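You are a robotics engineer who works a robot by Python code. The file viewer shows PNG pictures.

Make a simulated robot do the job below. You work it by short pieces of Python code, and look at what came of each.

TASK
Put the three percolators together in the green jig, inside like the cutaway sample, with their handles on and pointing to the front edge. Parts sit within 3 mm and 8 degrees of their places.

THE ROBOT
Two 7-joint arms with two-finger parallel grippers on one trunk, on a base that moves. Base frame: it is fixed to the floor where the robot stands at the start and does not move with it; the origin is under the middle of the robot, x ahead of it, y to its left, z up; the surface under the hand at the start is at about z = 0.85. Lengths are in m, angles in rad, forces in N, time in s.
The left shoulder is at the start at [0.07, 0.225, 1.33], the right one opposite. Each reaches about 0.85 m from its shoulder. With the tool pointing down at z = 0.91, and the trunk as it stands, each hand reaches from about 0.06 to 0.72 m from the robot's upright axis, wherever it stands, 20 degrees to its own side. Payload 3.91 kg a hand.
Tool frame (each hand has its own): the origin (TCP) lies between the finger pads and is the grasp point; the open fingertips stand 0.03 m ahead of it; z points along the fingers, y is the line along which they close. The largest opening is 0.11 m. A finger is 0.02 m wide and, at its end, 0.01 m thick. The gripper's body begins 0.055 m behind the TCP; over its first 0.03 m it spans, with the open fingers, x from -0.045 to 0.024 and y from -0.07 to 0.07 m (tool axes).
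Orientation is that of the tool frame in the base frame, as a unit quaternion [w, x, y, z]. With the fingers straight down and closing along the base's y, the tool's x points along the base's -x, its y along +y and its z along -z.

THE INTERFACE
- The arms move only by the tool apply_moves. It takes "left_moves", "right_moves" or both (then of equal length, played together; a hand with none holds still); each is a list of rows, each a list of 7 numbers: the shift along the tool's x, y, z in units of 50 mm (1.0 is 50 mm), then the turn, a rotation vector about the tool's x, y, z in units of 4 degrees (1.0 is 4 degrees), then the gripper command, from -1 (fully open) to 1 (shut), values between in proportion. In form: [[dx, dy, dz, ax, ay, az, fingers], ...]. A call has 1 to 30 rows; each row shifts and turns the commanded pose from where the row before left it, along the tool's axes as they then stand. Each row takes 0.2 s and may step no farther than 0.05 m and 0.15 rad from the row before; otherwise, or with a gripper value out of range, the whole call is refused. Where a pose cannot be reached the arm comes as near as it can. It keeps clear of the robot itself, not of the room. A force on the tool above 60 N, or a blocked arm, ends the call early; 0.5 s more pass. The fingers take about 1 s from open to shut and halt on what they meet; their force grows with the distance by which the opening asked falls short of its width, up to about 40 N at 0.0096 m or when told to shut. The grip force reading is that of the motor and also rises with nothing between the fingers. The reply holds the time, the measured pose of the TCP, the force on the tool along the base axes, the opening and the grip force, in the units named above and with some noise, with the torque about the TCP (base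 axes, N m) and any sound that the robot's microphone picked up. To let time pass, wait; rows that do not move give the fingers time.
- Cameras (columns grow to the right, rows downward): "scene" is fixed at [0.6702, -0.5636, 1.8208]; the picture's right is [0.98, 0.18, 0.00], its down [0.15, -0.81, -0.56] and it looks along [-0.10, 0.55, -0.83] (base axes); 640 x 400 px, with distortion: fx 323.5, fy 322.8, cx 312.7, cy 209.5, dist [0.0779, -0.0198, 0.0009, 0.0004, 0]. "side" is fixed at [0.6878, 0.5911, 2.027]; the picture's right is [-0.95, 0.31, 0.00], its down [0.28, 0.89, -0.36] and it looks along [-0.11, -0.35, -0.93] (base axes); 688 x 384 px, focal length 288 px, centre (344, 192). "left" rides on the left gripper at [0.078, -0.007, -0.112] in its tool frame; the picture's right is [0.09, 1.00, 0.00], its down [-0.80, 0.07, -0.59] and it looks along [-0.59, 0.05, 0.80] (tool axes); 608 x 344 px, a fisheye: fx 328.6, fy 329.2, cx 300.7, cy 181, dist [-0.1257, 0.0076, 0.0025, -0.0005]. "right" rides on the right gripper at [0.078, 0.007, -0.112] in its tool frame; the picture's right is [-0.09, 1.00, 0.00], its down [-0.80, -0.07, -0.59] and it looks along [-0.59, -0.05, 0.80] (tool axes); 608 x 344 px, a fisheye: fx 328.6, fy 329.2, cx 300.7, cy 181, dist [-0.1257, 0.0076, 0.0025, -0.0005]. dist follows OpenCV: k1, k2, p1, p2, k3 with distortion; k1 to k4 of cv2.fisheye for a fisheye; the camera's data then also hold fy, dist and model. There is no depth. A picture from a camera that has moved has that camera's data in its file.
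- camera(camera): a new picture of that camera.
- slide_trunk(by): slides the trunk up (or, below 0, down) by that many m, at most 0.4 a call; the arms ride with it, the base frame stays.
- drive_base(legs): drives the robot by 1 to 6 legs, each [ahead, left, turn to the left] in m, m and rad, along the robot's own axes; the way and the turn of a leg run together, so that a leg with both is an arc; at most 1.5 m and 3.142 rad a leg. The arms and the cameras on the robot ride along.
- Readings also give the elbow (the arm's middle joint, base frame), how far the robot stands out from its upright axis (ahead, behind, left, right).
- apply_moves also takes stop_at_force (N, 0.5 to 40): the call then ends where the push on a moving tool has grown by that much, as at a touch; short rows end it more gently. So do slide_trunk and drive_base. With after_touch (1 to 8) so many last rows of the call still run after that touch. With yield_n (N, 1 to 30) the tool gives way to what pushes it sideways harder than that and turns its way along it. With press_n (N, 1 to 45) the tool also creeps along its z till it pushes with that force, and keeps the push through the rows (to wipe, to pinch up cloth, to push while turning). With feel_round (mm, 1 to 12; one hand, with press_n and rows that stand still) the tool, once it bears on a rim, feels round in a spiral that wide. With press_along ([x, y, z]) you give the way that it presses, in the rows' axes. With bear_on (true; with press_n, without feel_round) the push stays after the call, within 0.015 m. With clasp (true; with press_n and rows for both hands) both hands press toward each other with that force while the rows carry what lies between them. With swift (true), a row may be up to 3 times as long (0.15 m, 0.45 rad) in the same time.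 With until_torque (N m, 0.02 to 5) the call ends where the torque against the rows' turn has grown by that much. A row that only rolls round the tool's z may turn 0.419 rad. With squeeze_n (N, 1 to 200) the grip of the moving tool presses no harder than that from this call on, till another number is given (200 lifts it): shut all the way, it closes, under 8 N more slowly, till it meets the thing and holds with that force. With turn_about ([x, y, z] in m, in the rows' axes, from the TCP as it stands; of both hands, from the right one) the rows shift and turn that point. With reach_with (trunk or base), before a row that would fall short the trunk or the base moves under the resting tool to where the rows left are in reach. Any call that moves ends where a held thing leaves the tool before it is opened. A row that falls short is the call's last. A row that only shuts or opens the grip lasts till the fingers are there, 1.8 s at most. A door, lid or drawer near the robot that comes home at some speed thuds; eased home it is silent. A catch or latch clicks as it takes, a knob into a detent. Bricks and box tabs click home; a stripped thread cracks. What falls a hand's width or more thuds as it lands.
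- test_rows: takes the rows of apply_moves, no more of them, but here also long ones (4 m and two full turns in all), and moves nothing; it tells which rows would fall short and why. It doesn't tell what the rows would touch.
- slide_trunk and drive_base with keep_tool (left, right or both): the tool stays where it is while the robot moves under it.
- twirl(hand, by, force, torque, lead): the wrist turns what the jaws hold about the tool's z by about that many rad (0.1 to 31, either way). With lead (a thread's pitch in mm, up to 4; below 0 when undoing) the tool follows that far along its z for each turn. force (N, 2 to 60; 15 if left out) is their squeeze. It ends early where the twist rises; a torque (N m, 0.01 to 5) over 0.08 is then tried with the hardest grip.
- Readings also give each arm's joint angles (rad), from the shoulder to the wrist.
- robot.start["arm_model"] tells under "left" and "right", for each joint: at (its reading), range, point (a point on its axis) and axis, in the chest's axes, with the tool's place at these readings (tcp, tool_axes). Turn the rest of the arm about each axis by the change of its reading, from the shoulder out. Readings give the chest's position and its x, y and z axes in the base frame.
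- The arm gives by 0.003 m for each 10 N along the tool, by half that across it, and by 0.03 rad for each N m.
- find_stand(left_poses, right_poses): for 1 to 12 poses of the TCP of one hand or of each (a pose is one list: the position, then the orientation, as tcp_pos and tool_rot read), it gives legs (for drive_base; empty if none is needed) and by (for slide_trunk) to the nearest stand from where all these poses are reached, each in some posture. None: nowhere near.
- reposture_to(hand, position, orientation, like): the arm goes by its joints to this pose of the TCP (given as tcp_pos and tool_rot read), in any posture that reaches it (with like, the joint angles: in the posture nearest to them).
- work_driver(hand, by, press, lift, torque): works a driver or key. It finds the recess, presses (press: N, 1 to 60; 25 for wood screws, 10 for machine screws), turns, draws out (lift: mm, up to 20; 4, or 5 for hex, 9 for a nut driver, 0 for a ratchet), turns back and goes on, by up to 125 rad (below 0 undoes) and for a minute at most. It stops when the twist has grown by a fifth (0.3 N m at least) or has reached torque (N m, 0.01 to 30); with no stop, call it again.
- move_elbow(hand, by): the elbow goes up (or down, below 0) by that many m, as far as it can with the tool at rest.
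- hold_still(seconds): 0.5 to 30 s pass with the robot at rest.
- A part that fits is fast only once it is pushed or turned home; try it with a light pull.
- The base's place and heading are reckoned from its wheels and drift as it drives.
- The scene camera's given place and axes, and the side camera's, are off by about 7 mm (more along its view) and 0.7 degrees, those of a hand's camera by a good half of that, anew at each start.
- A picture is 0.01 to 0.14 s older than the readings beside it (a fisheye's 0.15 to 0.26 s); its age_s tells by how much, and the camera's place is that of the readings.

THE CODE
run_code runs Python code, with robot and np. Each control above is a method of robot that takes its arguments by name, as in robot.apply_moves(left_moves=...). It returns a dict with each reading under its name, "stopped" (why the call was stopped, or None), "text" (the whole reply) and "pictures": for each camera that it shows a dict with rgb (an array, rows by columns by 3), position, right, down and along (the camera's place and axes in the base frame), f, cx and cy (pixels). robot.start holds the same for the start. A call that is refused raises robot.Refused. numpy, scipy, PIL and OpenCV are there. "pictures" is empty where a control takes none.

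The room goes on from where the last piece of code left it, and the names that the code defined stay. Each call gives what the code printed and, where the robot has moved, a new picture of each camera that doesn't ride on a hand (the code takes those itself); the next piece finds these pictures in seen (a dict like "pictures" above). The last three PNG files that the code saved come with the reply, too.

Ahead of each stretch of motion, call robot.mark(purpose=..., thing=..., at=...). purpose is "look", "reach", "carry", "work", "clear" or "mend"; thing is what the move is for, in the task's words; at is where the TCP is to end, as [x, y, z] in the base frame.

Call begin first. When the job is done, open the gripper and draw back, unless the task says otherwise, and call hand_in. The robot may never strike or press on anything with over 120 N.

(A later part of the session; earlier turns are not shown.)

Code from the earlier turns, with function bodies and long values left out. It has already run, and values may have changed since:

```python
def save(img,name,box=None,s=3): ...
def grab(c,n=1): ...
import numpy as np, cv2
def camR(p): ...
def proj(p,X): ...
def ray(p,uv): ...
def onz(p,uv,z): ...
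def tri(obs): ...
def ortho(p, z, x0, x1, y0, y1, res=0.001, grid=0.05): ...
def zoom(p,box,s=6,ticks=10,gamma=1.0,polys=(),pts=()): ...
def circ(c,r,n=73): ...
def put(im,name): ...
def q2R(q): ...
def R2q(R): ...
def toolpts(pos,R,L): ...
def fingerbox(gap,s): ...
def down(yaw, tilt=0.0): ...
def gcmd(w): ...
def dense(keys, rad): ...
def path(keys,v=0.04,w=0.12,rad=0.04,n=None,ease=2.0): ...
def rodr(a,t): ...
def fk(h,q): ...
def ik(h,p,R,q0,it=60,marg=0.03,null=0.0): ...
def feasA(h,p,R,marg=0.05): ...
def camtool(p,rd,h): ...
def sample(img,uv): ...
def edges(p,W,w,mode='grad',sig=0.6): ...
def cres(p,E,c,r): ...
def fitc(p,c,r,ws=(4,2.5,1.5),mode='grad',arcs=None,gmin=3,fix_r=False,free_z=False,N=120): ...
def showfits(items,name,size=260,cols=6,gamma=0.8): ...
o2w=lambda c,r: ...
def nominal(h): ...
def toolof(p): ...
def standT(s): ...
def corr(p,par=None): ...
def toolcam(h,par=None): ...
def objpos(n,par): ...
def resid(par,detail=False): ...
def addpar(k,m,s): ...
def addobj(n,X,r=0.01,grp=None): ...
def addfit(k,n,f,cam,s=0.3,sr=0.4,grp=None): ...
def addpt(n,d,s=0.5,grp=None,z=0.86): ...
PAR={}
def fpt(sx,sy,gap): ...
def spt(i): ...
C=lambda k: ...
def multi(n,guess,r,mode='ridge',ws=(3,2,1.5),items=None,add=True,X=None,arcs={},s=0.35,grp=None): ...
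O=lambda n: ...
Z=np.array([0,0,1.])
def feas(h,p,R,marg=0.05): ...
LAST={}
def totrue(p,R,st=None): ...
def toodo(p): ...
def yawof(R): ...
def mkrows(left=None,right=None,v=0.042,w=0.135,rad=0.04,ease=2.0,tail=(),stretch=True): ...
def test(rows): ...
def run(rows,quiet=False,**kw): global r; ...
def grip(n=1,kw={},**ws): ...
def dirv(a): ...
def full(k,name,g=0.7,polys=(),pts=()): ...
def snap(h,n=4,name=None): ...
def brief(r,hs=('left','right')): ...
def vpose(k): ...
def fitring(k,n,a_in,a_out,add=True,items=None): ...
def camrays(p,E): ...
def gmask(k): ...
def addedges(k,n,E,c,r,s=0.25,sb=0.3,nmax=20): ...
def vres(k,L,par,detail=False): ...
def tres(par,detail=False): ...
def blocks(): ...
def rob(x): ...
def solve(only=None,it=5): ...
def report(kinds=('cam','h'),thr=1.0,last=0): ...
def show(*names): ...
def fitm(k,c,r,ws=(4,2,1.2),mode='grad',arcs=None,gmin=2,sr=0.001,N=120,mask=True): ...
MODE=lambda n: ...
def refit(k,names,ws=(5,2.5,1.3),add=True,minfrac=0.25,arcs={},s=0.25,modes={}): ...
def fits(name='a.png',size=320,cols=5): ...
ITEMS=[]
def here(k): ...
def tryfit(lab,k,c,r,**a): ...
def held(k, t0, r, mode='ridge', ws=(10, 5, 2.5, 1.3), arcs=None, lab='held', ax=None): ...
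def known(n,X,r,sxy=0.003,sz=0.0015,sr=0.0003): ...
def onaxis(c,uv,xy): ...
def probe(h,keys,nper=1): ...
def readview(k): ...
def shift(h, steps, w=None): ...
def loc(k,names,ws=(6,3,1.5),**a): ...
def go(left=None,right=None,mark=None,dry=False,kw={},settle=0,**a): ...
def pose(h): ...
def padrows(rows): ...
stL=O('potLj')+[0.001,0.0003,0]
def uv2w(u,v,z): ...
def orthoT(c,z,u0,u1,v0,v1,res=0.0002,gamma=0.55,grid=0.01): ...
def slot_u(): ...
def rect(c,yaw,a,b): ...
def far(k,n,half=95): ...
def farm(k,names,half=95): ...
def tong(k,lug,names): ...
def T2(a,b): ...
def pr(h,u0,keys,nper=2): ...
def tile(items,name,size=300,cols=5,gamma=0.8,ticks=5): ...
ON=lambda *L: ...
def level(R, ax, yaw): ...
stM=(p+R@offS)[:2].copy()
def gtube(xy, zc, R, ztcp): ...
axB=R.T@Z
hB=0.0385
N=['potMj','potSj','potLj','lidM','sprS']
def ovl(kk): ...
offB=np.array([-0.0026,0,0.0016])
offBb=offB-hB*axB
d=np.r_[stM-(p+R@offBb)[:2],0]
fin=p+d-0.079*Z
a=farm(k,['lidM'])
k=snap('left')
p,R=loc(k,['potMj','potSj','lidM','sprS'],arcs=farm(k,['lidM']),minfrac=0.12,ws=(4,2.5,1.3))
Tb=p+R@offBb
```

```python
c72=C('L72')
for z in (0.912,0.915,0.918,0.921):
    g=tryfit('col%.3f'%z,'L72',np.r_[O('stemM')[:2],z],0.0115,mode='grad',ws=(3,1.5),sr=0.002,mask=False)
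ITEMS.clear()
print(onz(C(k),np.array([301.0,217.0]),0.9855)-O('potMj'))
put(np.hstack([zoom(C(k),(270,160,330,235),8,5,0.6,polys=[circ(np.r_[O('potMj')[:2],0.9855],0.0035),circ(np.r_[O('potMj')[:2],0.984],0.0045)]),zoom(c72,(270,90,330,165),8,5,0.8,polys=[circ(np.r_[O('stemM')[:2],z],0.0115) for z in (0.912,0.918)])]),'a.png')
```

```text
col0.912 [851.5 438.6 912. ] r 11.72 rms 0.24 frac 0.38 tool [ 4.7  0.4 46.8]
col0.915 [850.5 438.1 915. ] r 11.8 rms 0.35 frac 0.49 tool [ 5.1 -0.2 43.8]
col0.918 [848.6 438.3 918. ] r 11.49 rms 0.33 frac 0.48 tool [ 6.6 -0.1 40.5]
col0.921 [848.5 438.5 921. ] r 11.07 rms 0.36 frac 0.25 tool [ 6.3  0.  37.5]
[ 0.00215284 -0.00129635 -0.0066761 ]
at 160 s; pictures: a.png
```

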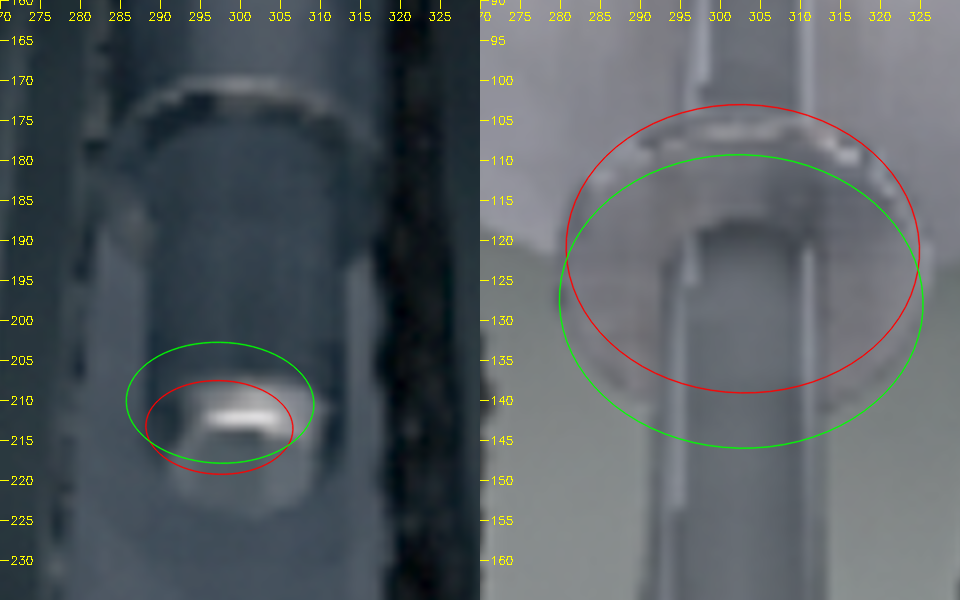

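```python
r=run({'left':shift('left',[np.array([-0.0021,0.0021,0.0003]),0*Z,0*Z])})
k=snap('left'); ITEMS.clear()
p,R=loc(k,['potMj','potSj','lidM','sprS'],arcs=farm(k,['lidM']),minfrac=0.12,ws=(4,2.5,1.3))
Tb=p+R@offBb; print('bottom',Tb,'- pot',(Tb-O('potMj'))*1000,'axis',R@axB)
put(zoom(C(k),(160,110,440,260),5,10,0.6,polys=[circ(np.r_[O('potMj')[:2],0.9855],0.0035),circ(np.r_[O('potMj')[:2],0.984],0.0045),circ(O('potMj'),0.0477),circ(np.r_[O('potMj')[:2],0.9698],0.0421)]),'a.png')
```

```text
t 160.4 stopped None
  left [0.4089 0.1052 0.9717] yaw -70.1 z [ 0.053 -0.124 -0.991] F [-0.1, -0.2, -1.0] M [-0.01, -0.02, 0.0] gap 0.0148 40.5 q [1.68, 0.29, -2.04, 2.29, -1.08, -0.31, 2.46]
   L83 potMj [0.4092 0.1016 0.9922] d [-0.9 -1.1] r 0.0476 0.35 0.27
   L83 potSj [0.436  0.2287 0.9721] d [-0.1 -1.2] r 0.0396 0.11 0.38
   L83 lidM [0.5981 0.1904 0.8612] d [ 0.2 -1.4] r 0.0487 0.17 0.4
   L83 sprS [0.7187 0.1834 0.8546] d [-0.7 -1.1] r 0.0347 0.2 1.0
chi2 30.1 n 80 par 6
  view L83 [ 0.7  1.1 -0.2  1.9 -0.1 -2. ]
bottom [0.41085547 0.10345579 0.9319676 ] - pot [  0.78237764   0.79361535 -60.20849423] axis [-0.00370873  0.00118118  0.99999243]
at 160 s; pictures: scene, side, a.png
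```

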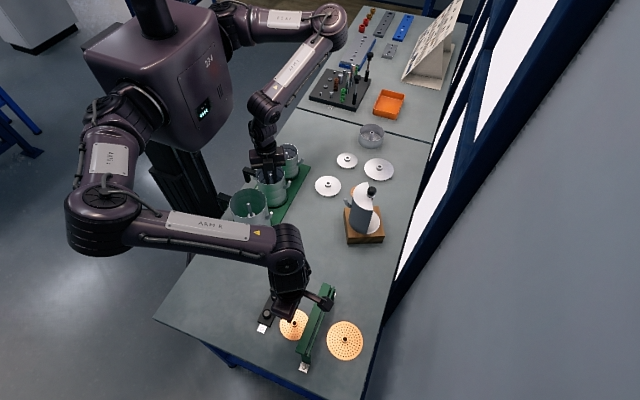

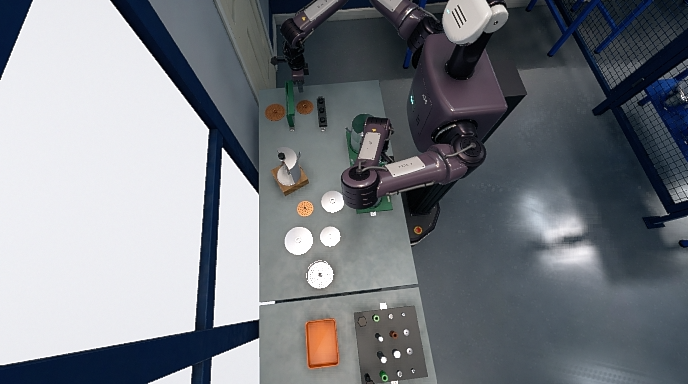

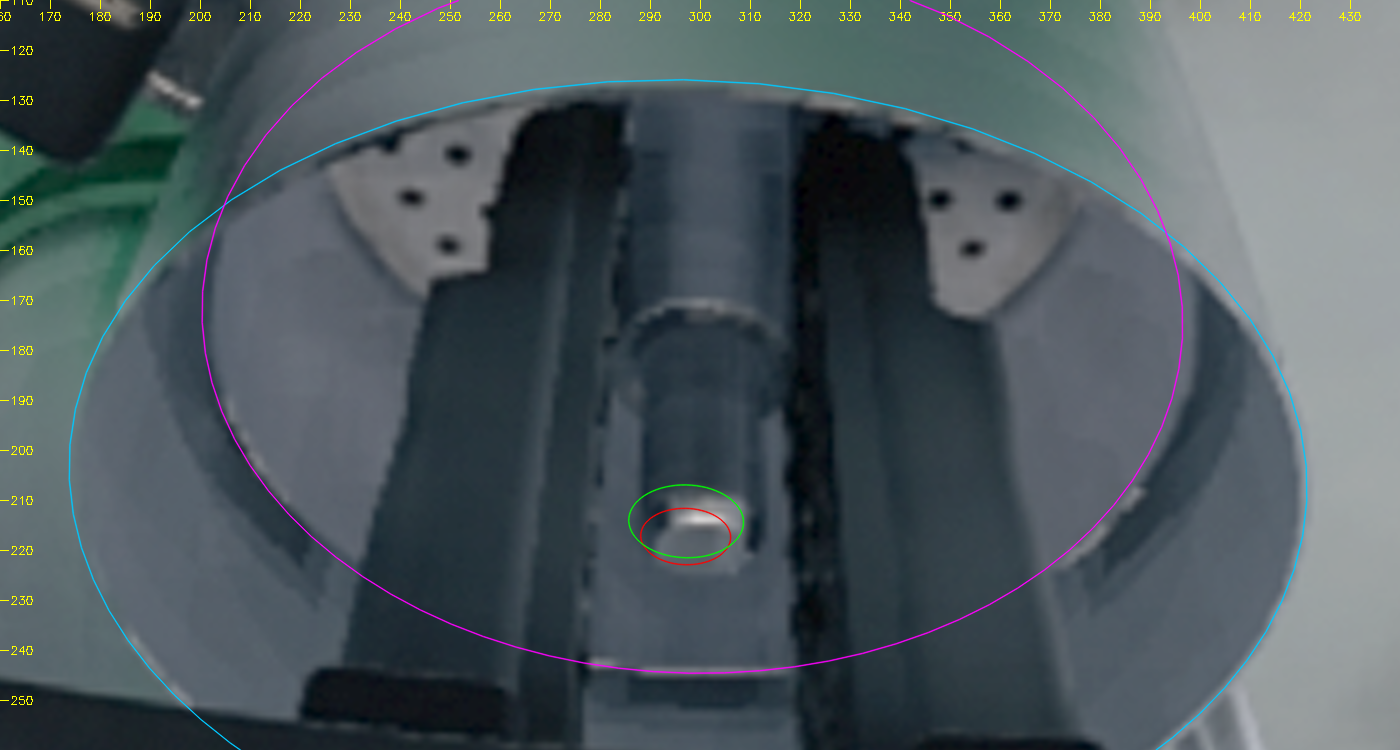

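```python
print('stL',np.array(stL)[:2]-O('potLj')[:2], onz(C('L74'),np.array([208.4,199.0]),1.0055)-O('potLj'))
p,R=pose('left')
robot.mark(purpose='clear',thing='medium basket',at=[float(x) for x in toodo(p+0.08*Z)])
grip(left=0.026)
RB=down(-65,0)
tgB=np.r_[O('basL')[:2],0.898]
RPL=down(-95,0)
print(probe('left',[(p+0.09*Z,R),(tgB+0.1*Z,RB),(tgB,RB),(tgB+0.12*Z,RB),(uv2w(0.45,0.25,1.10),down(-80)),(np.r_[O('potLj')[:2],1.09],RPL),(np.r_[O('potLj')[:2],0.99],RPL)],4))
r=go(left=[(p+0.095*Z,R,0.026),(np.array([0.60,0.33,1.045]),RB),(tgB+0.10*Z,RB),(tgB+0.055*Z,RB)],mark=('reach','large basket'),rad=[0.035,0.1,0.04],settle=2)
k=snap('left'); full(k,'a.png',0.8,polys=[circ(O(n),PAR['obj',n][3]) for n in ['basL','lidS','lidL']])
```

```text
stL [0.00093328 0.00021798] [ 0.00079922 -0.00052029 -0.00674281]
t 161.4 stopped None
  left [0.4075 0.106  0.9718] yaw -70.0 z [ 0.053 -0.127 -0.99 ] F [0.8, -0.1, -0.5] M [-0.04, 0.04, -0.01] gap 0.026 0.1 q [1.68, 0.29, -2.04, 2.29, -1.08, -0.32, 2.46]
every row is in reach
rows 19 every row is in reach
t 166.0 stopped None
  left [0.7336 0.4708 0.9532] yaw -65.0 z [-0.    -0.005 -1.   ] F [-0.2, -0.3, 0.2] M [0.05, -0.02, -0.01] gap 0.026 0.0 q [1.68, 1.0, -2.15, 1.26, -1.12, 0.2, 0.93]
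at 166 s; pictures: scene, side, a.png
```

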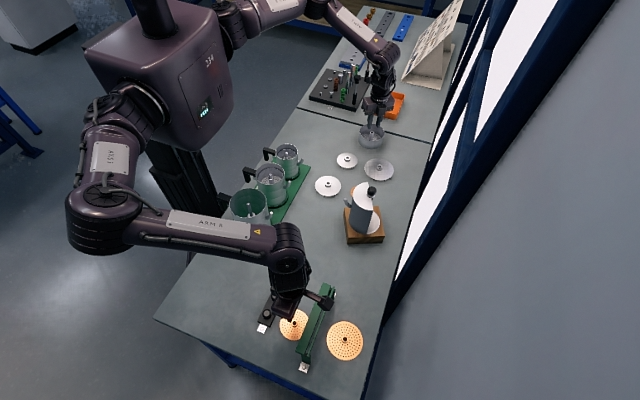

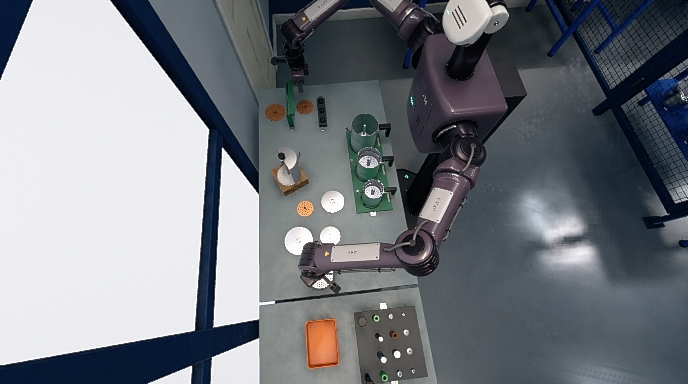

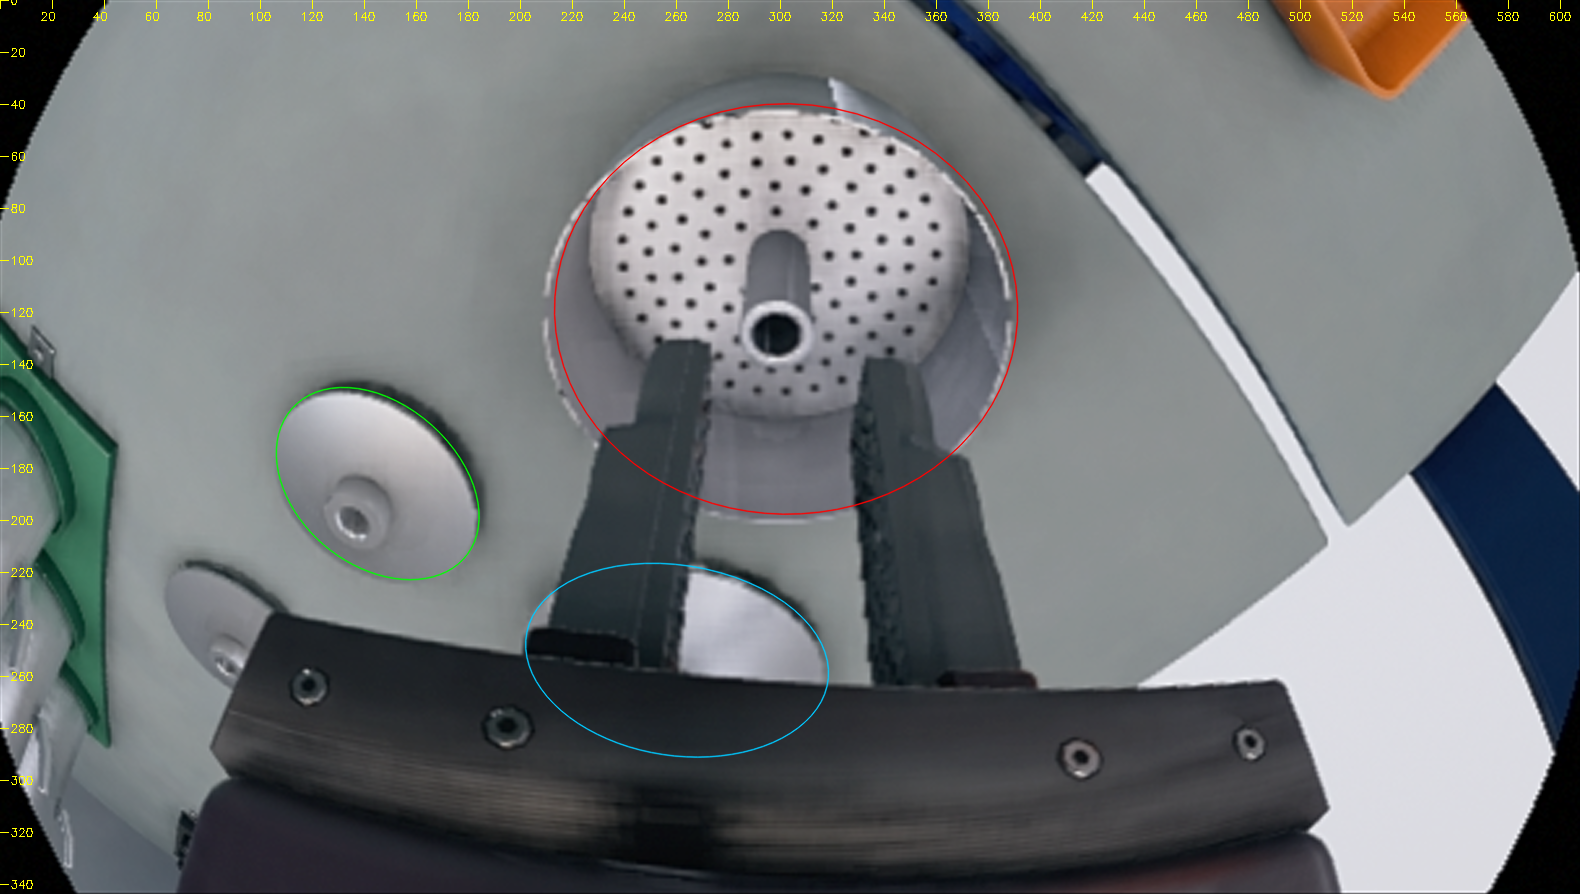

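```python
ITEMS.clear()
p,R=loc(k,['lidS'],arcs=farm(k,['lidS']))
f=held(k,R.T@(O('basL')-p),0.0502,mode='ridge',ws=(5,2.5,1.3))
X=onz(C(k),np.array([298.7,128.0]),0.8975); print(X, f['c'])
xy=(X[:2]+f['c'][:2])/2
tgB=np.r_[xy,0.897]+here(k); print(tgB)
r=go(left=[(tgB+0.028*Z,RB),(tgB,RB)],mark=('reach','large basket'),v=0.02,rad=0.01,settle=2)
k=snap('left'); ITEMS.clear(); p,R=vpose(k)
f=held(k,[0,0,-0.002],0.0502,mode='ridge',ws=(8,4,2.5,1.3))
full(k,'a.png',0.8,polys=[circ(f['c'],0.0502)])
```

```text
L84 lidS [0.6523 0.3326 0.8612] d [-0.3 -1.4] r 0.0408 0.1 0.12
chi2 0.0 n 0 par 6
  view L84 [0. 0. 0. 0. 0. 0.]
held L84 [733.4 467.7 900.7] tool [-2.5 -1.4 52.5] frac 0.65 rms 0.25
[0.73348807 0.46769774 0.8975    ] [0.73335612 0.46770526 0.90066735]
[0.7334221 0.4677015 0.897    ]
rows 7 every row is in reach
t 167.5 stopped None
  left [0.7355 0.4664 0.8956] yaw -65.0 z [-0.002  0.002 -1.   ] F [-0.3, -0.1, 0.1] M [-0.01, -0.01, -0.01] gap 0.026 0.0 q [1.53, 0.92, -2.14, 1.16, -1.0, 0.2, 0.94]
held L85 [735.2 469.  899.3] tool [ 2.5  0.7 -3.7] frac 0.57 rms 0.17
at 168 s; pictures: scene, side, a.png
```

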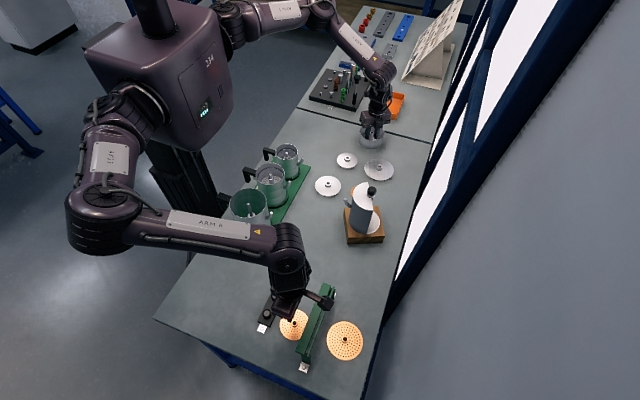

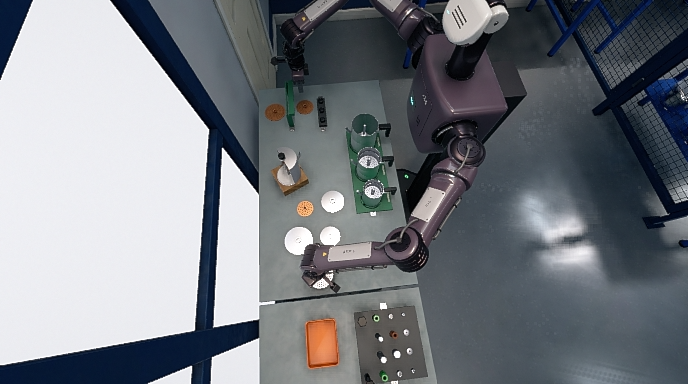

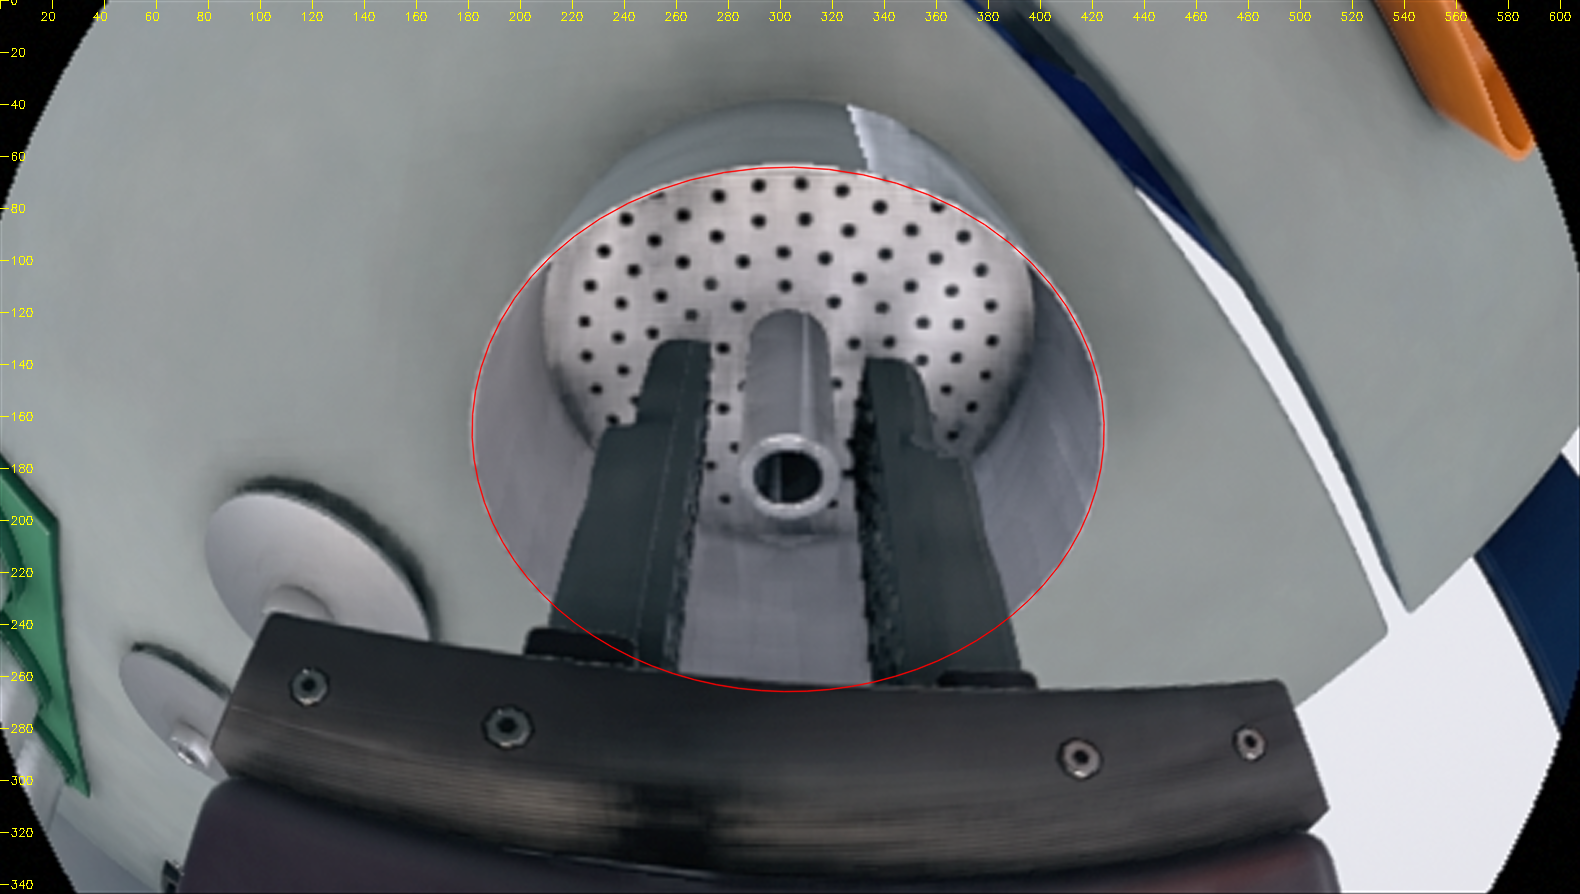

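```python
grip(left=0.0)
k=snap('left'); p,R=vpose(k); ITEMS.clear(); kg=k
f=held(k,[0.0025,0,-0.0037],0.0502,mode='ridge',ws=(4,2.5,1.3)); offB=R.T@(f['c']-p); axB=R.T@Z
hB=0.0445
offBb=offB-hB*axB
RP=level(R,axB,-95)
stL=O('potLj')[:2]+np.array([0.0009,-0.0001])
hov=np.r_[stL,1.012+0.008]-RP@offBb
p,R=pose('left'); print(hov)
if LAST['left_finger_gap']>0.012:
    r=go(left=[(p+0.10*Z,R,0.0),(uv2w(0.47,0.27,1.09),level(R,axB,-82)),(hov+0.025*Z,RP),(hov,RP)],mark=('carry','large basket'),rad=[0.06,0.12,0.02],settle=2)
    k=snap('left'); full(k,'a.png',0.8,polys=[circ(O(n),PAR['obj',n][3]) for n in ['potSj','potMj','potLj']])
```

```text
t 168.5 stopped None
  left [0.7359 0.4668 0.8955] yaw -65.0 z [-0.002  0.003 -1.   ] F [0.1, -0.1, 0.4] M [-0.01, -0.07, 0.0] gap 0.0153 40.2 q [1.53, 0.92, -2.14, 1.16, -1.0, 0.2, 0.94]
held L86 [734.7 469.4 899.9] tool [ 2.8  0.  -4.4] frac 0.6 rms 0.17
[ 0.38143042 -0.0419762   1.0600509 ]
rows 22 every row is in reach
t 173.8 stopped None
  left [ 0.3795 -0.0422  1.0598] yaw -95.0 z [-0.001  0.003 -1.   ] F [0.0, 0.4, -0.7] M [0.02, -0.01, 0.0] gap 0.0153 40.1 q [1.92, -0.22, -1.79, 1.85, -1.2, 0.24, 2.2]
at 174 s; pictures: scene, side, a.png
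```

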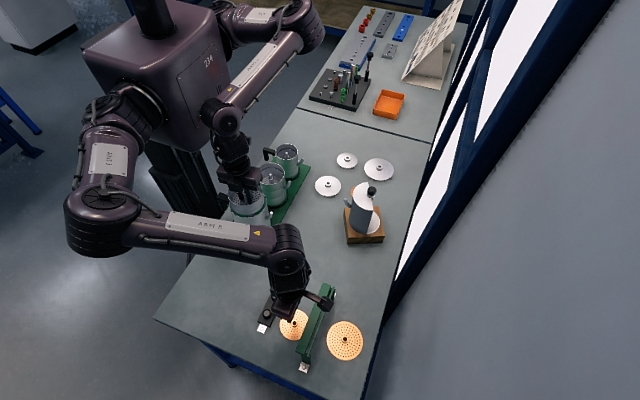

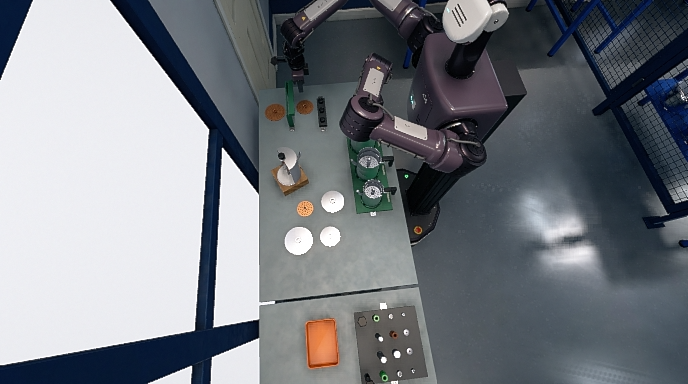

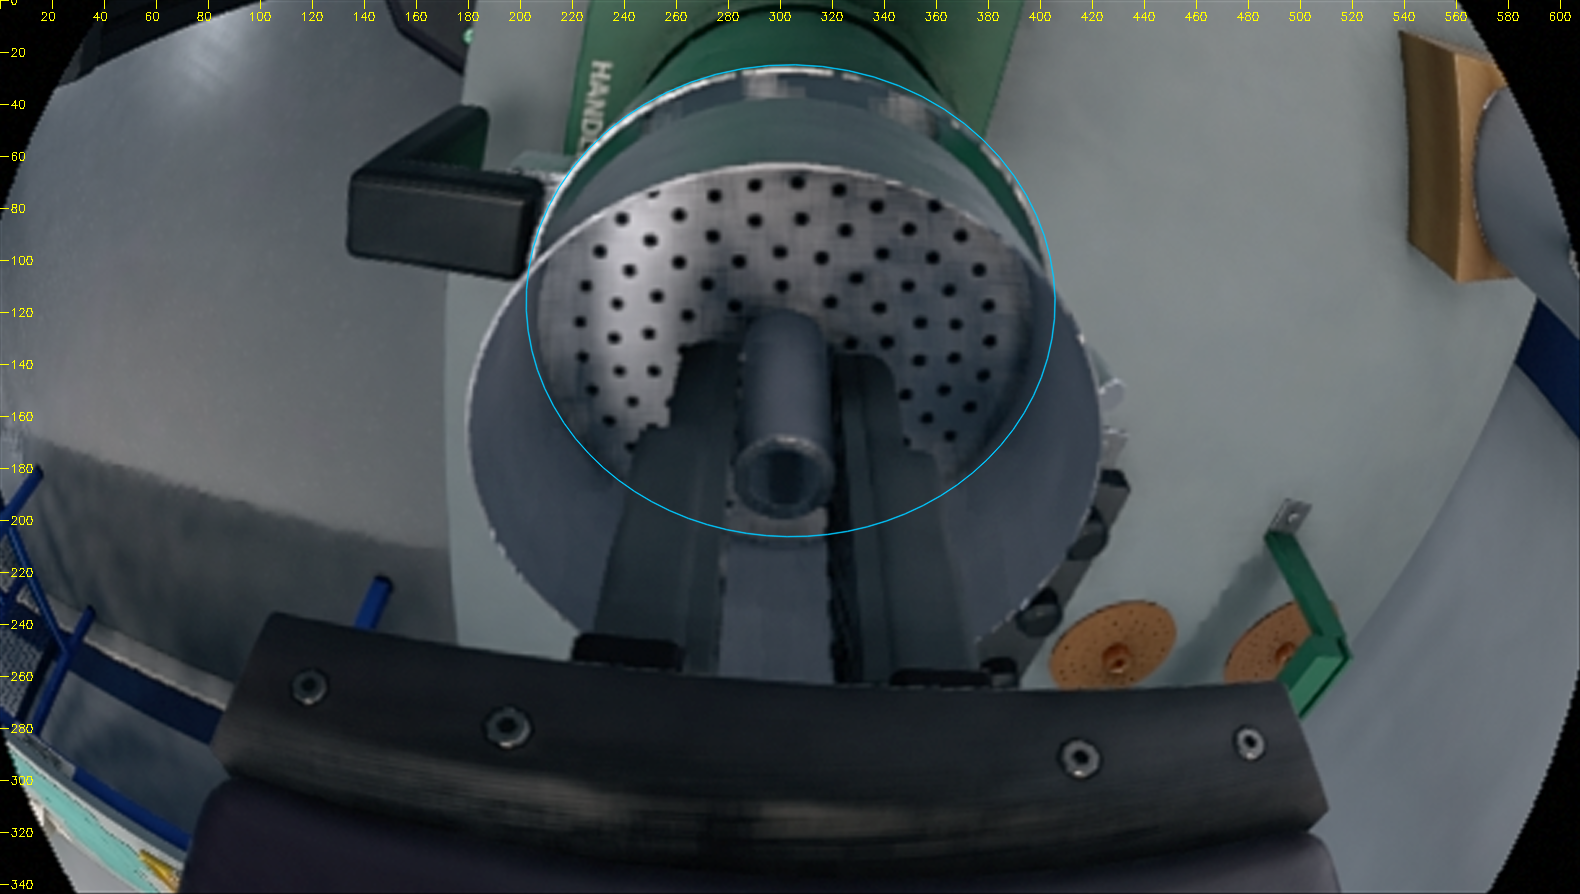

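```python
ITEMS.clear()
N=['potLj','sprM']; aL={'potLj':[(-5,175)]}
p,R=loc(k,N,arcs=aL,minfrac=0.12,ws=(4,2.5,1.3))
f=held(k,offB,0.0502,mode='ridge',ws=(2,1.3))
fits('a.png')
Tb=p+R@offBb; print('bottom - stem',(Tb-np.r_[stL,1.0055])*1000,'axis',R@axB)
def ovl(kk,rb=0.0502):
    p_,R_=vpose(kk); 
    def cc(off,r_):
        e1=np.cross(axB,[0,1,0]); e1/=np.linalg.norm(e1); e2=np.cross(axB,e1); t=np.linspace(0,2*np.pi,73)[:,None]
        return p_+(off+r_*(np.cos(t)*e1+np.sin(t)*e2))@R_.T
    return [cc(offB,rb),cc(offBb-0.001*axB,rb),cc(offB-0.002*axB,0.0078),cc(offBb,0.0078)]
put(np.hstack([zoom(C(kk),(175,15,430,260),3.1,10,0.7,polys=ovl(kk)+[circ(O('potLj'),0.0556)]) for kk in [kg,k]]),'b.png')
```

```text
L87 potLj [ 0.3804 -0.0399  1.0122] d [-0.4 -0.8] r 0.0552 0.15 0.38
   L87 sprM [ 0.5816 -0.3247  0.8546] d [-0.3  0.5] r 0.0423 0.17 0.62
chi2 8.3 n 40 par 6
  view L87 [0.4 1.1 0.4 0.3 0.1 1.3]
held L87 [ 380.1  -38.4 1064.7] tool [ 2.8  0.  -4.5] frac 0.57 rms 0.25
bottom - stem [-1.60345853  0.76854461 14.66865327] axis [0.00029601 0.00114151 0.9999993 ]
at 174 s; pictures: a.png, b.png
```

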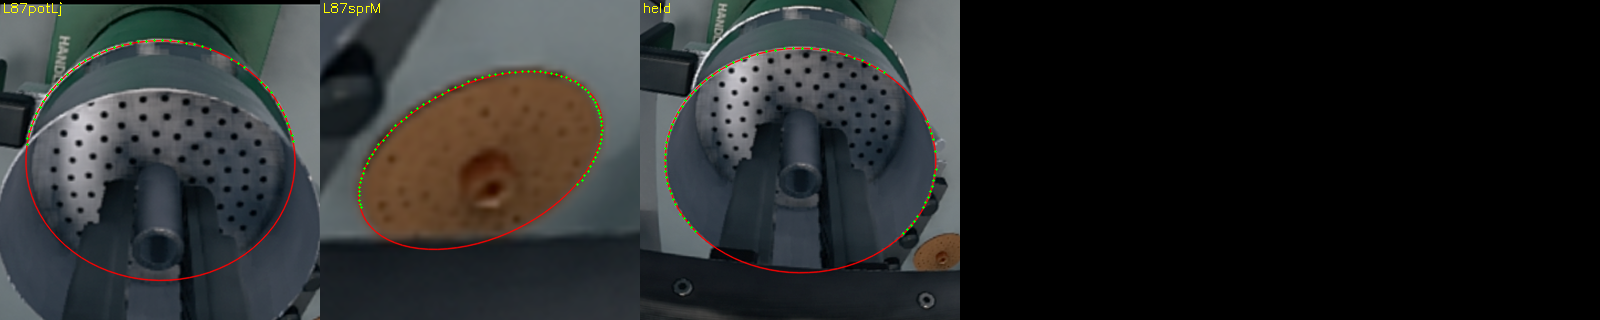

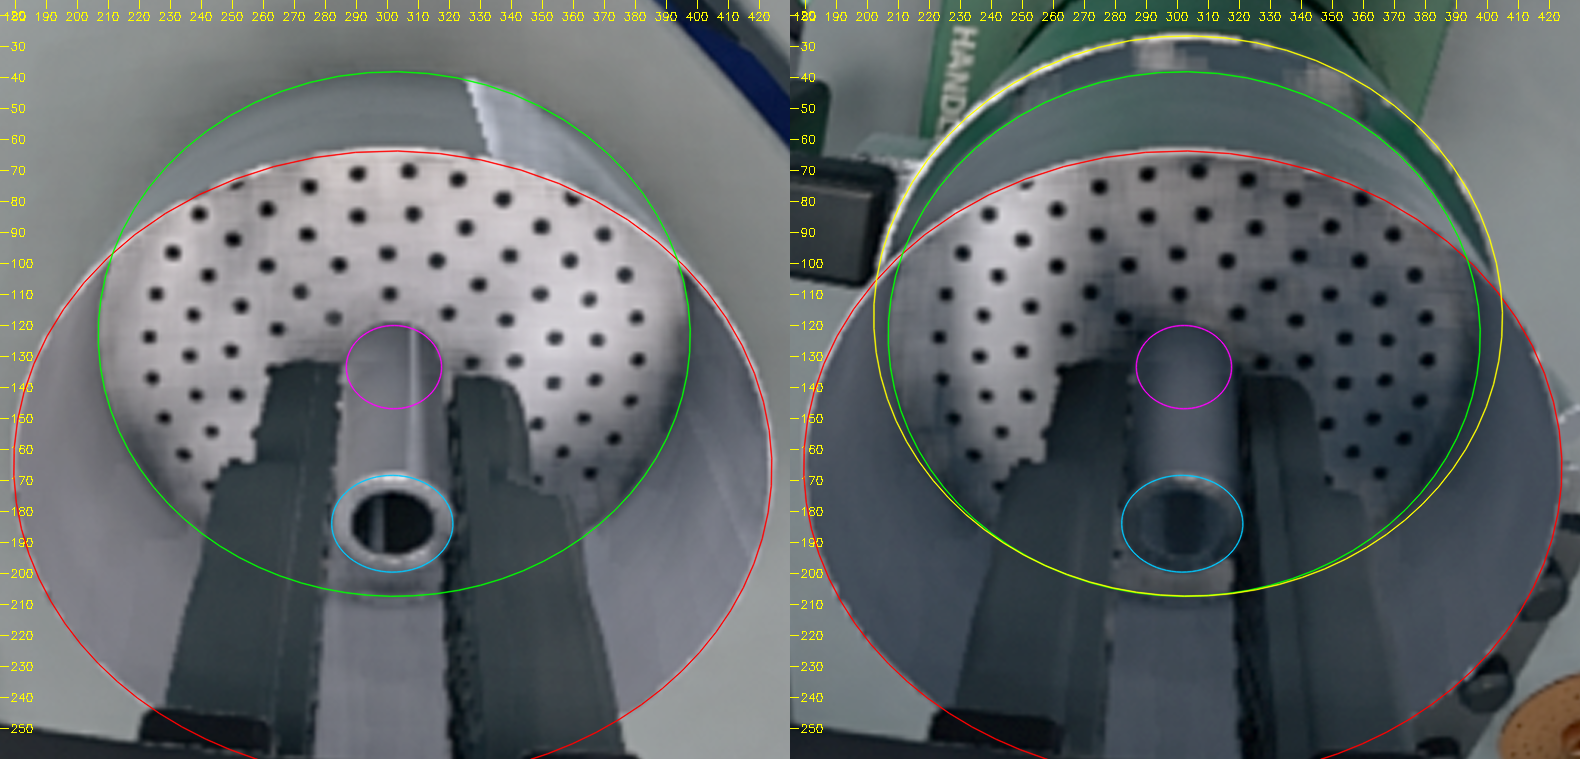

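```python
d=np.r_[stL-Tb[:2],0]
p,R=pose('left'); fin=p+d-0.076*Z
robot.mark(purpose='carry',thing='large basket',at=[float(x) for x in toodo(fin)])
r=run({'left':shift('left',[d-0.003*Z,-0.005*Z,-0.003*Z,0*Z,0*Z])})
k=snap('left'); ITEMS.clear()
p,R=loc(k,N,arcs=aL,minfrac=0.12,ws=(4,2.5,1.3))
Tb=p+R@offBb; e=Tb-np.r_[stL,1.0055]; print('bottom - stem',e*1000,'axis',R@axB)
if np.linalg.norm(e[:2])<0.0016:
    r=run({'left':shift('left',[np.r_[-0.7*e[:2],-0.002]]+[-0.005*Z]*12+[-0.003*Z]*4)},stop_at_force=3.5)
    k=snap('left'); ITEMS.clear()
    p,R=loc(k,['potLj','potMj'],minfrac=0.12,ws=(4,2.5,1.3))
    Tb=p+R@offBb; print('bottom',Tb,'- pot',(Tb-O('potLj'))*1000,'axis',R@axB)
full(k,'a.png',0.7,polys=ovl(k)+[circ(O('potLj'),0.0556),circ(np.r_[O('potLj')[:2],1.0055],0.0035)])
```

```text
t 174.9 stopped None
  left [ 0.3813 -0.0436  1.0482] yaw -95.0 z [-0.001  0.003 -1.   ] F [-0.2, 0.1, -1.2] M [-0.01, -0.02, 0.01] gap 0.0153 40.1 q [1.9, -0.23, -1.81, 1.84, -1.18, 0.22, 2.19]
   L88 potLj [ 0.3798 -0.0413  1.0122] d [-1.  -2.2] r 0.0554 0.16 0.35
   L88 sprM [ 0.5808 -0.3264  0.8546] d [-1.2 -1.1] r 0.0424 0.13 0.51
chi2 13.6 n 40 par 6
  view L88 [0.9 2.2 0.2 0.  0.8 0.6]
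bottom - stem [0.79634349 0.59503982 2.93104012] axis [0.00032254 0.00045685 0.99999984]
t 178.5 stopped stopped in row 15 (left hand): the force on the tool changed by as much as was asked; the commanded pose now lies on the row's line, as far along as the tool got
  left [ 0.3805 -0.0428  0.9867] yaw -95.0 z [-0.002  0.003 -1.   ] F [0.0, 0.0, -0.7] M [0.02, 0.0, 0.01] gap 0.0153 39.5 q [1.79, -0.29, -1.96, 1.78, -1.09, 0.12, 2.17]
  > stopped in row 15 (left hand): the force on the tool changed by as much as was asked; the commanded pose now lies on the row's line, as far along as the tool got
   L89 potLj [ 0.3793 -0.0424  1.0122] d [-1.5 -3.3] r 0.0561 0.27 0.5
   potMj none
chi2 21.6 n 20 par 6
  view L89 [ 1.5  2.4 -0.8 -1.3 -0.2 -0.4]
bottom [ 0.38216519 -0.03746822  0.94574893] - pot [  1.34308338   1.62788502 -66.49387977] axis [ 0.0015693  -0.00051672  0.99999864]
at 178 s; pictures: scene, side, a.png
```

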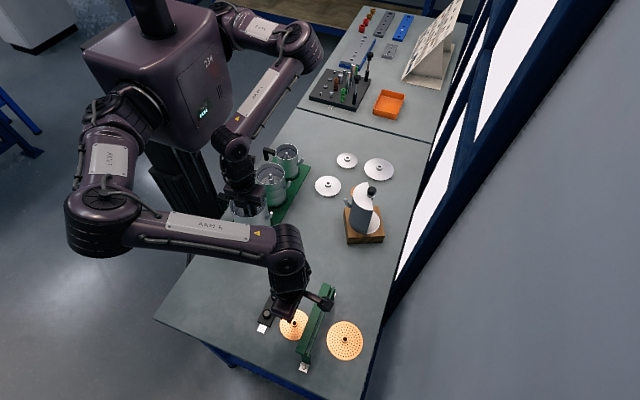

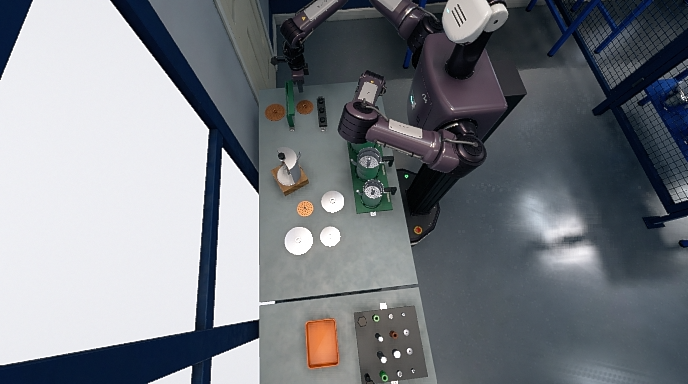

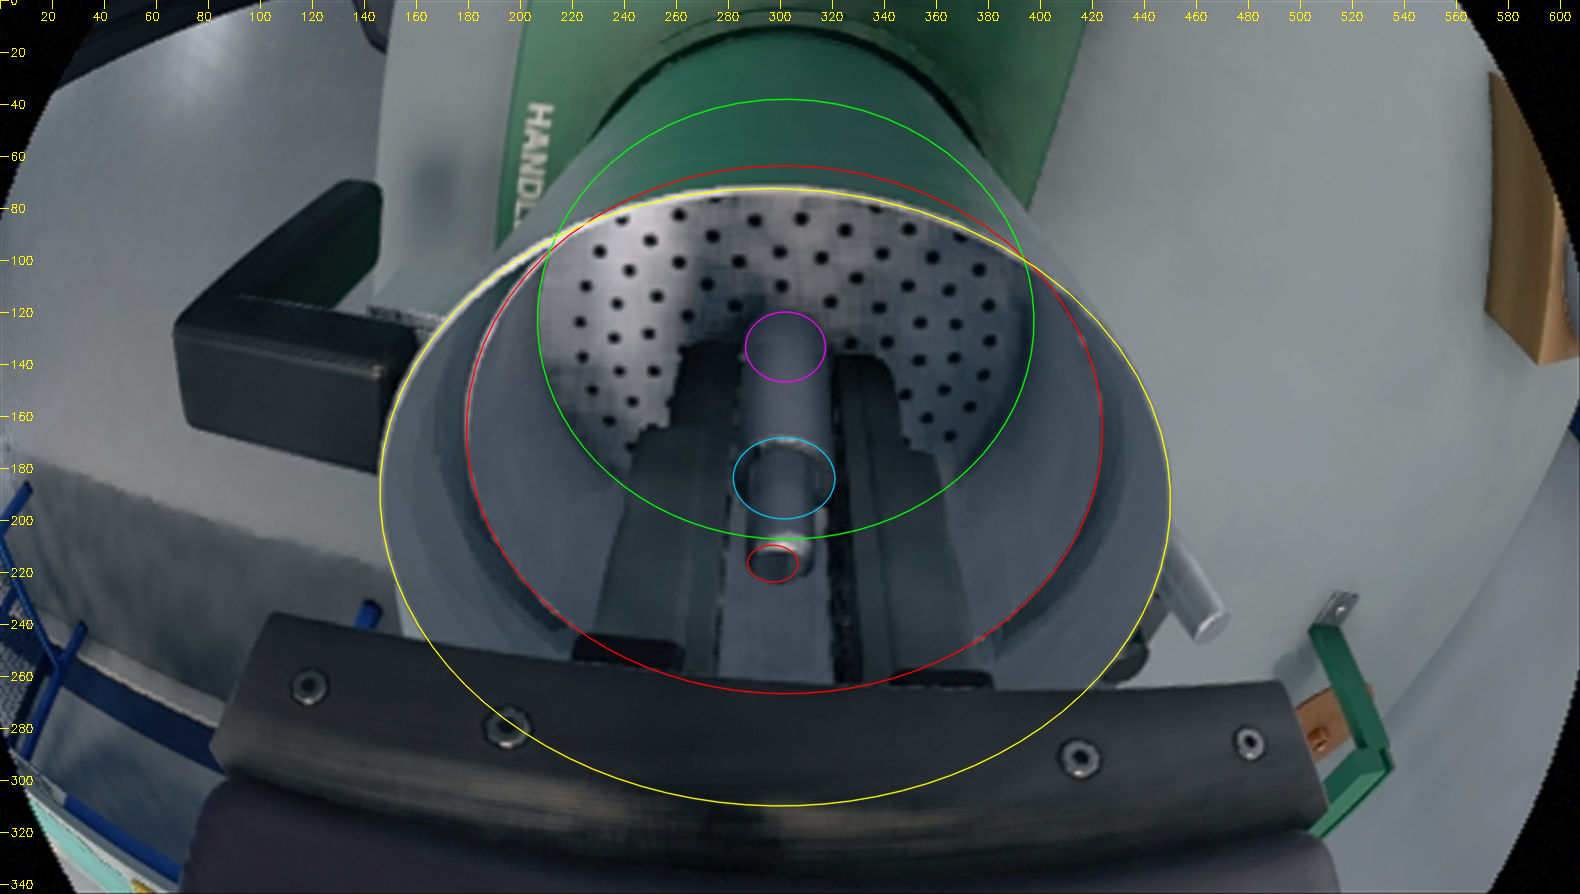

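```python
r=run({'left':shift('left',[np.array([-0.0015,-0.0014,0.0]),0*Z,0*Z])})
k=snap('left'); ITEMS.clear()
p,R=loc(k,['potLj'],minfrac=0.12,ws=(4,2.5,1.3))
Tb=p+R@offBb; print('bottom',Tb,'- pot',(Tb-O('potLj'))*1000,'axis',R@axB)
put(zoom(C(k),(140,60,460,270),4.5,10,0.6,polys=[circ(np.r_[O('potLj')[:2],1.0055],0.0035),circ(np.r_[O('potLj')[:2],1.004],0.0045),circ(O('potLj'),0.0556),circ(np.r_[O('potLj')[:2],0.990],0.0502)]),'a.png')
```

```text
t 179.1 stopped None
  left [ 0.3803 -0.0447  0.9858] yaw -95.0 z [-0.001  0.003 -1.   ] F [0.1, 0.5, -0.8] M [0.02, -0.03, -0.01] gap 0.0153 40.0 q [1.79, -0.3, -1.96, 1.77, -1.09, 0.12, 2.17]
   L90 potLj [ 0.3805 -0.0415  1.0122] d [-0.3 -2.4] r 0.0555 0.27 0.53
chi2 11.2 n 20 par 6
  view L90 [ 0.3  2.2  0.  -0.8 -0.3 -0.1]
bottom [ 0.38081738 -0.03968383  0.94567597] - pot [ -0.00472542  -0.58771878 -66.56683538] axis [0.00100655 0.00000927 0.99999949]
at 179 s; pictures: scene, side, a.png
```

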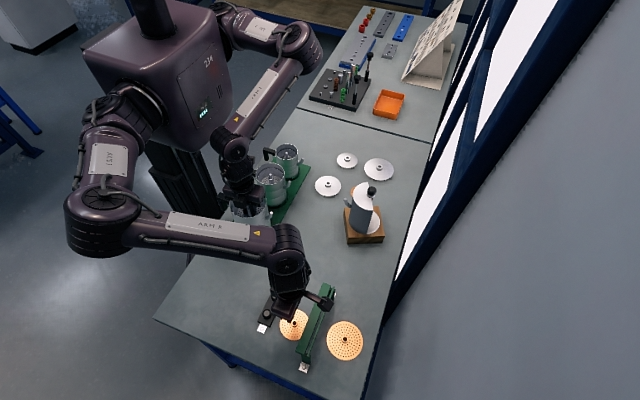

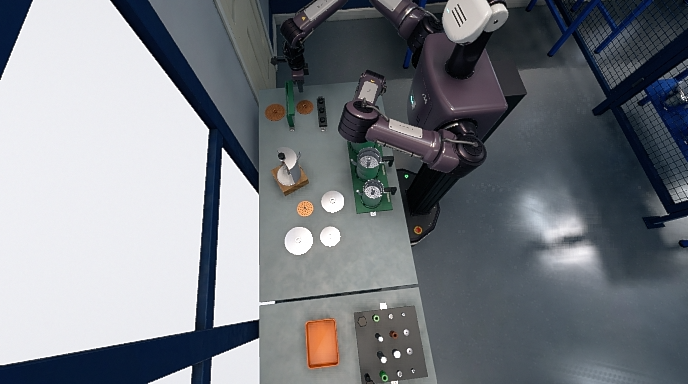

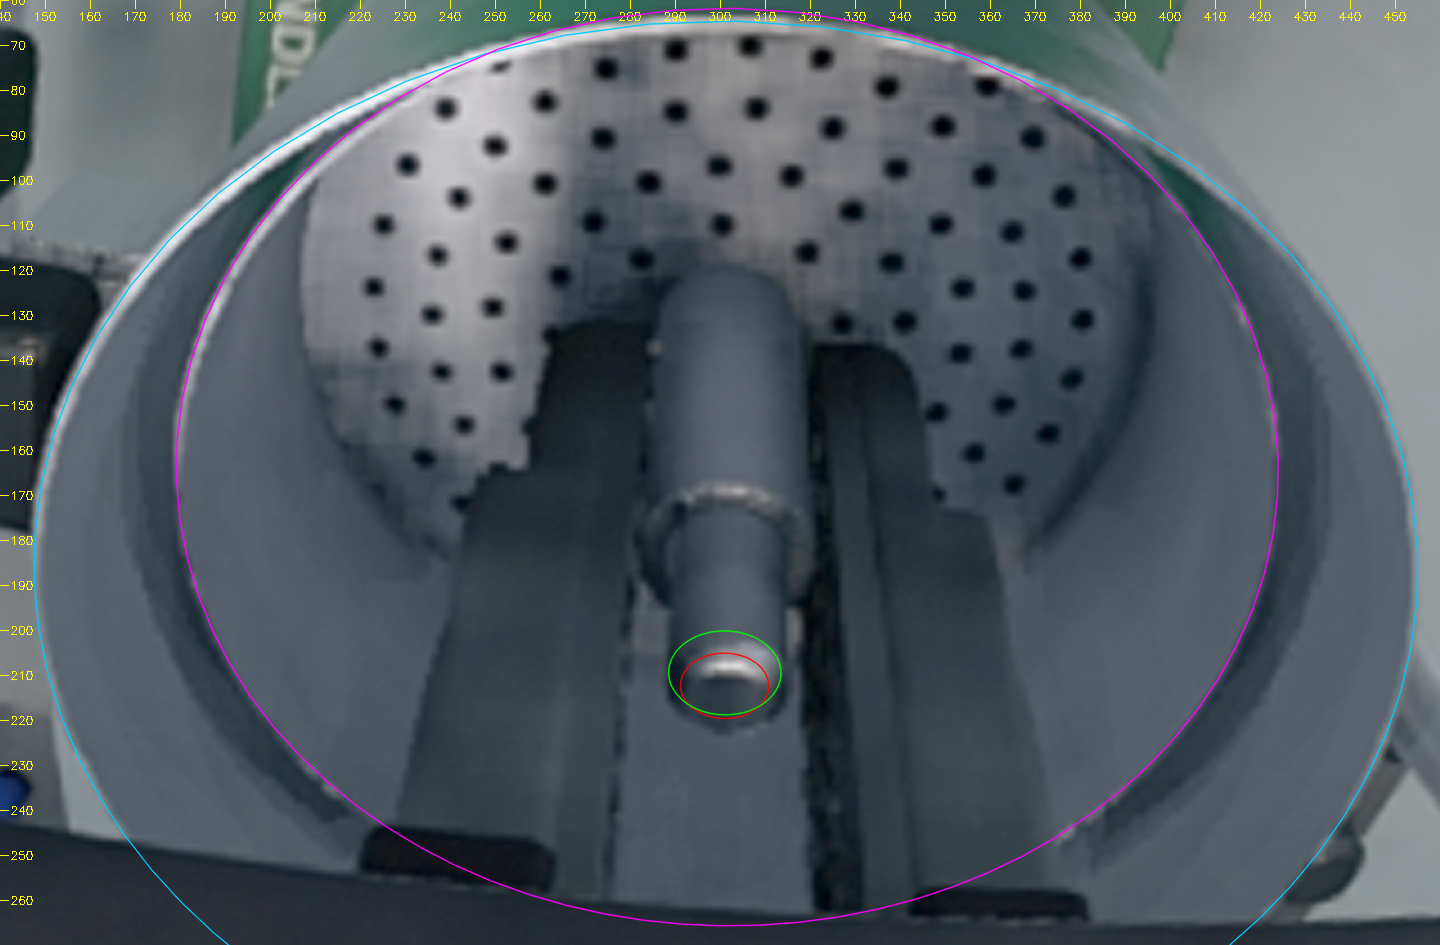

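```python
tile([('L69',(63,66),12),('L74',(521,96),12),('L80',(542,122),12),('L75',(560,144),12),('L82',(566,155),12),
      ('R70',(308,68),14),('R59',(261,101),14),('L87',(430,254),12),('R68',proj(C('R68'),O('sprM')+0.01*Z),14),('R54',proj(C('R54'),O('sprM')+0.01*Z),14)],'a.png',size=320,gamma=0.9)
ITEMS.clear()
g=tryfit('sample','L77',[0.743,0.031,0.903],0.05,mode='grad',ws=(12,6,3,1.5),sr=0.01,arcs=[(-60,90)])
fits('b.png')
tc=toolcam('left')
for yaw in (-140,-155,-170):
  for P in ([0.72,0.19,1.04],[0.72,0.19,1.08],[0.745,0.20,1.06]):
    R_=down(yaw); W=np.array([[0.743,0.031,z] for z in (0.91,0.97,1.01,1.05)])
    print(yaw,P,np.round(proj(tc,(W-P)@R_)).tolist(), 'cam az',np.round(np.degrees(np.arctan2(*(np.array(P)+R_@tc['position']-W[0])[1::-1]))))
```

```text
sample [741.8  29.4 903. ] r 53.06 rms 0.27 frac 0.23 tool [  46.3 -147.9   39.5]
-140 [0.72, 0.19, 1.04] [[433.0, 184.0], [452.0, 227.0], [465.0, 262.0], [479.0, 302.0]] cam az 81.0
-140 [0.72, 0.19, 1.08] [[421.0, 161.0], [439.0, 197.0], [452.0, 227.0], [465.0, 262.0]] cam az 81.0
-140 [0.745, 0.2, 1.06] [[413.0, 191.0], [428.0, 231.0], [439.0, 264.0], [449.0, 301.0]] cam az 75.0
-155 [0.72, 0.19, 1.04] [[459.0, 153.0], [484.0, 193.0], [502.0, 227.0], [521.0, 267.0]] cam az 76.0
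-155 [0.72, 0.19, 1.08] [[445.0, 132.0], [467.0, 165.0], [484.0, 193.0], [502.0, 227.0]] cam az 76.0
-155 [0.745, 0.2, 1.06] [[443.0, 164.0], [463.0, 202.0], [478.0, 234.0], [494.0, 271.0]] cam az 71.0
-170 [0.72, 0.19, 1.04] [[477.0, 116.0], [508.0, 152.0], [531.0, 183.0], [556.0, 222.0]] cam az 73.0
-170 [0.72, 0.19, 1.08] [[461.0, 99.0], [487.0, 127.0], [508.0, 152.0], [531.0, 183.0]] cam az 73.0
-170 [0.745, 0.2, 1.06] [[466.0, 131.0], [491.0, 165.0], [511.0, 195.0], [531.0, 230.0]] cam az 67.0
at 179 s; pictures: a.png, b.png
```

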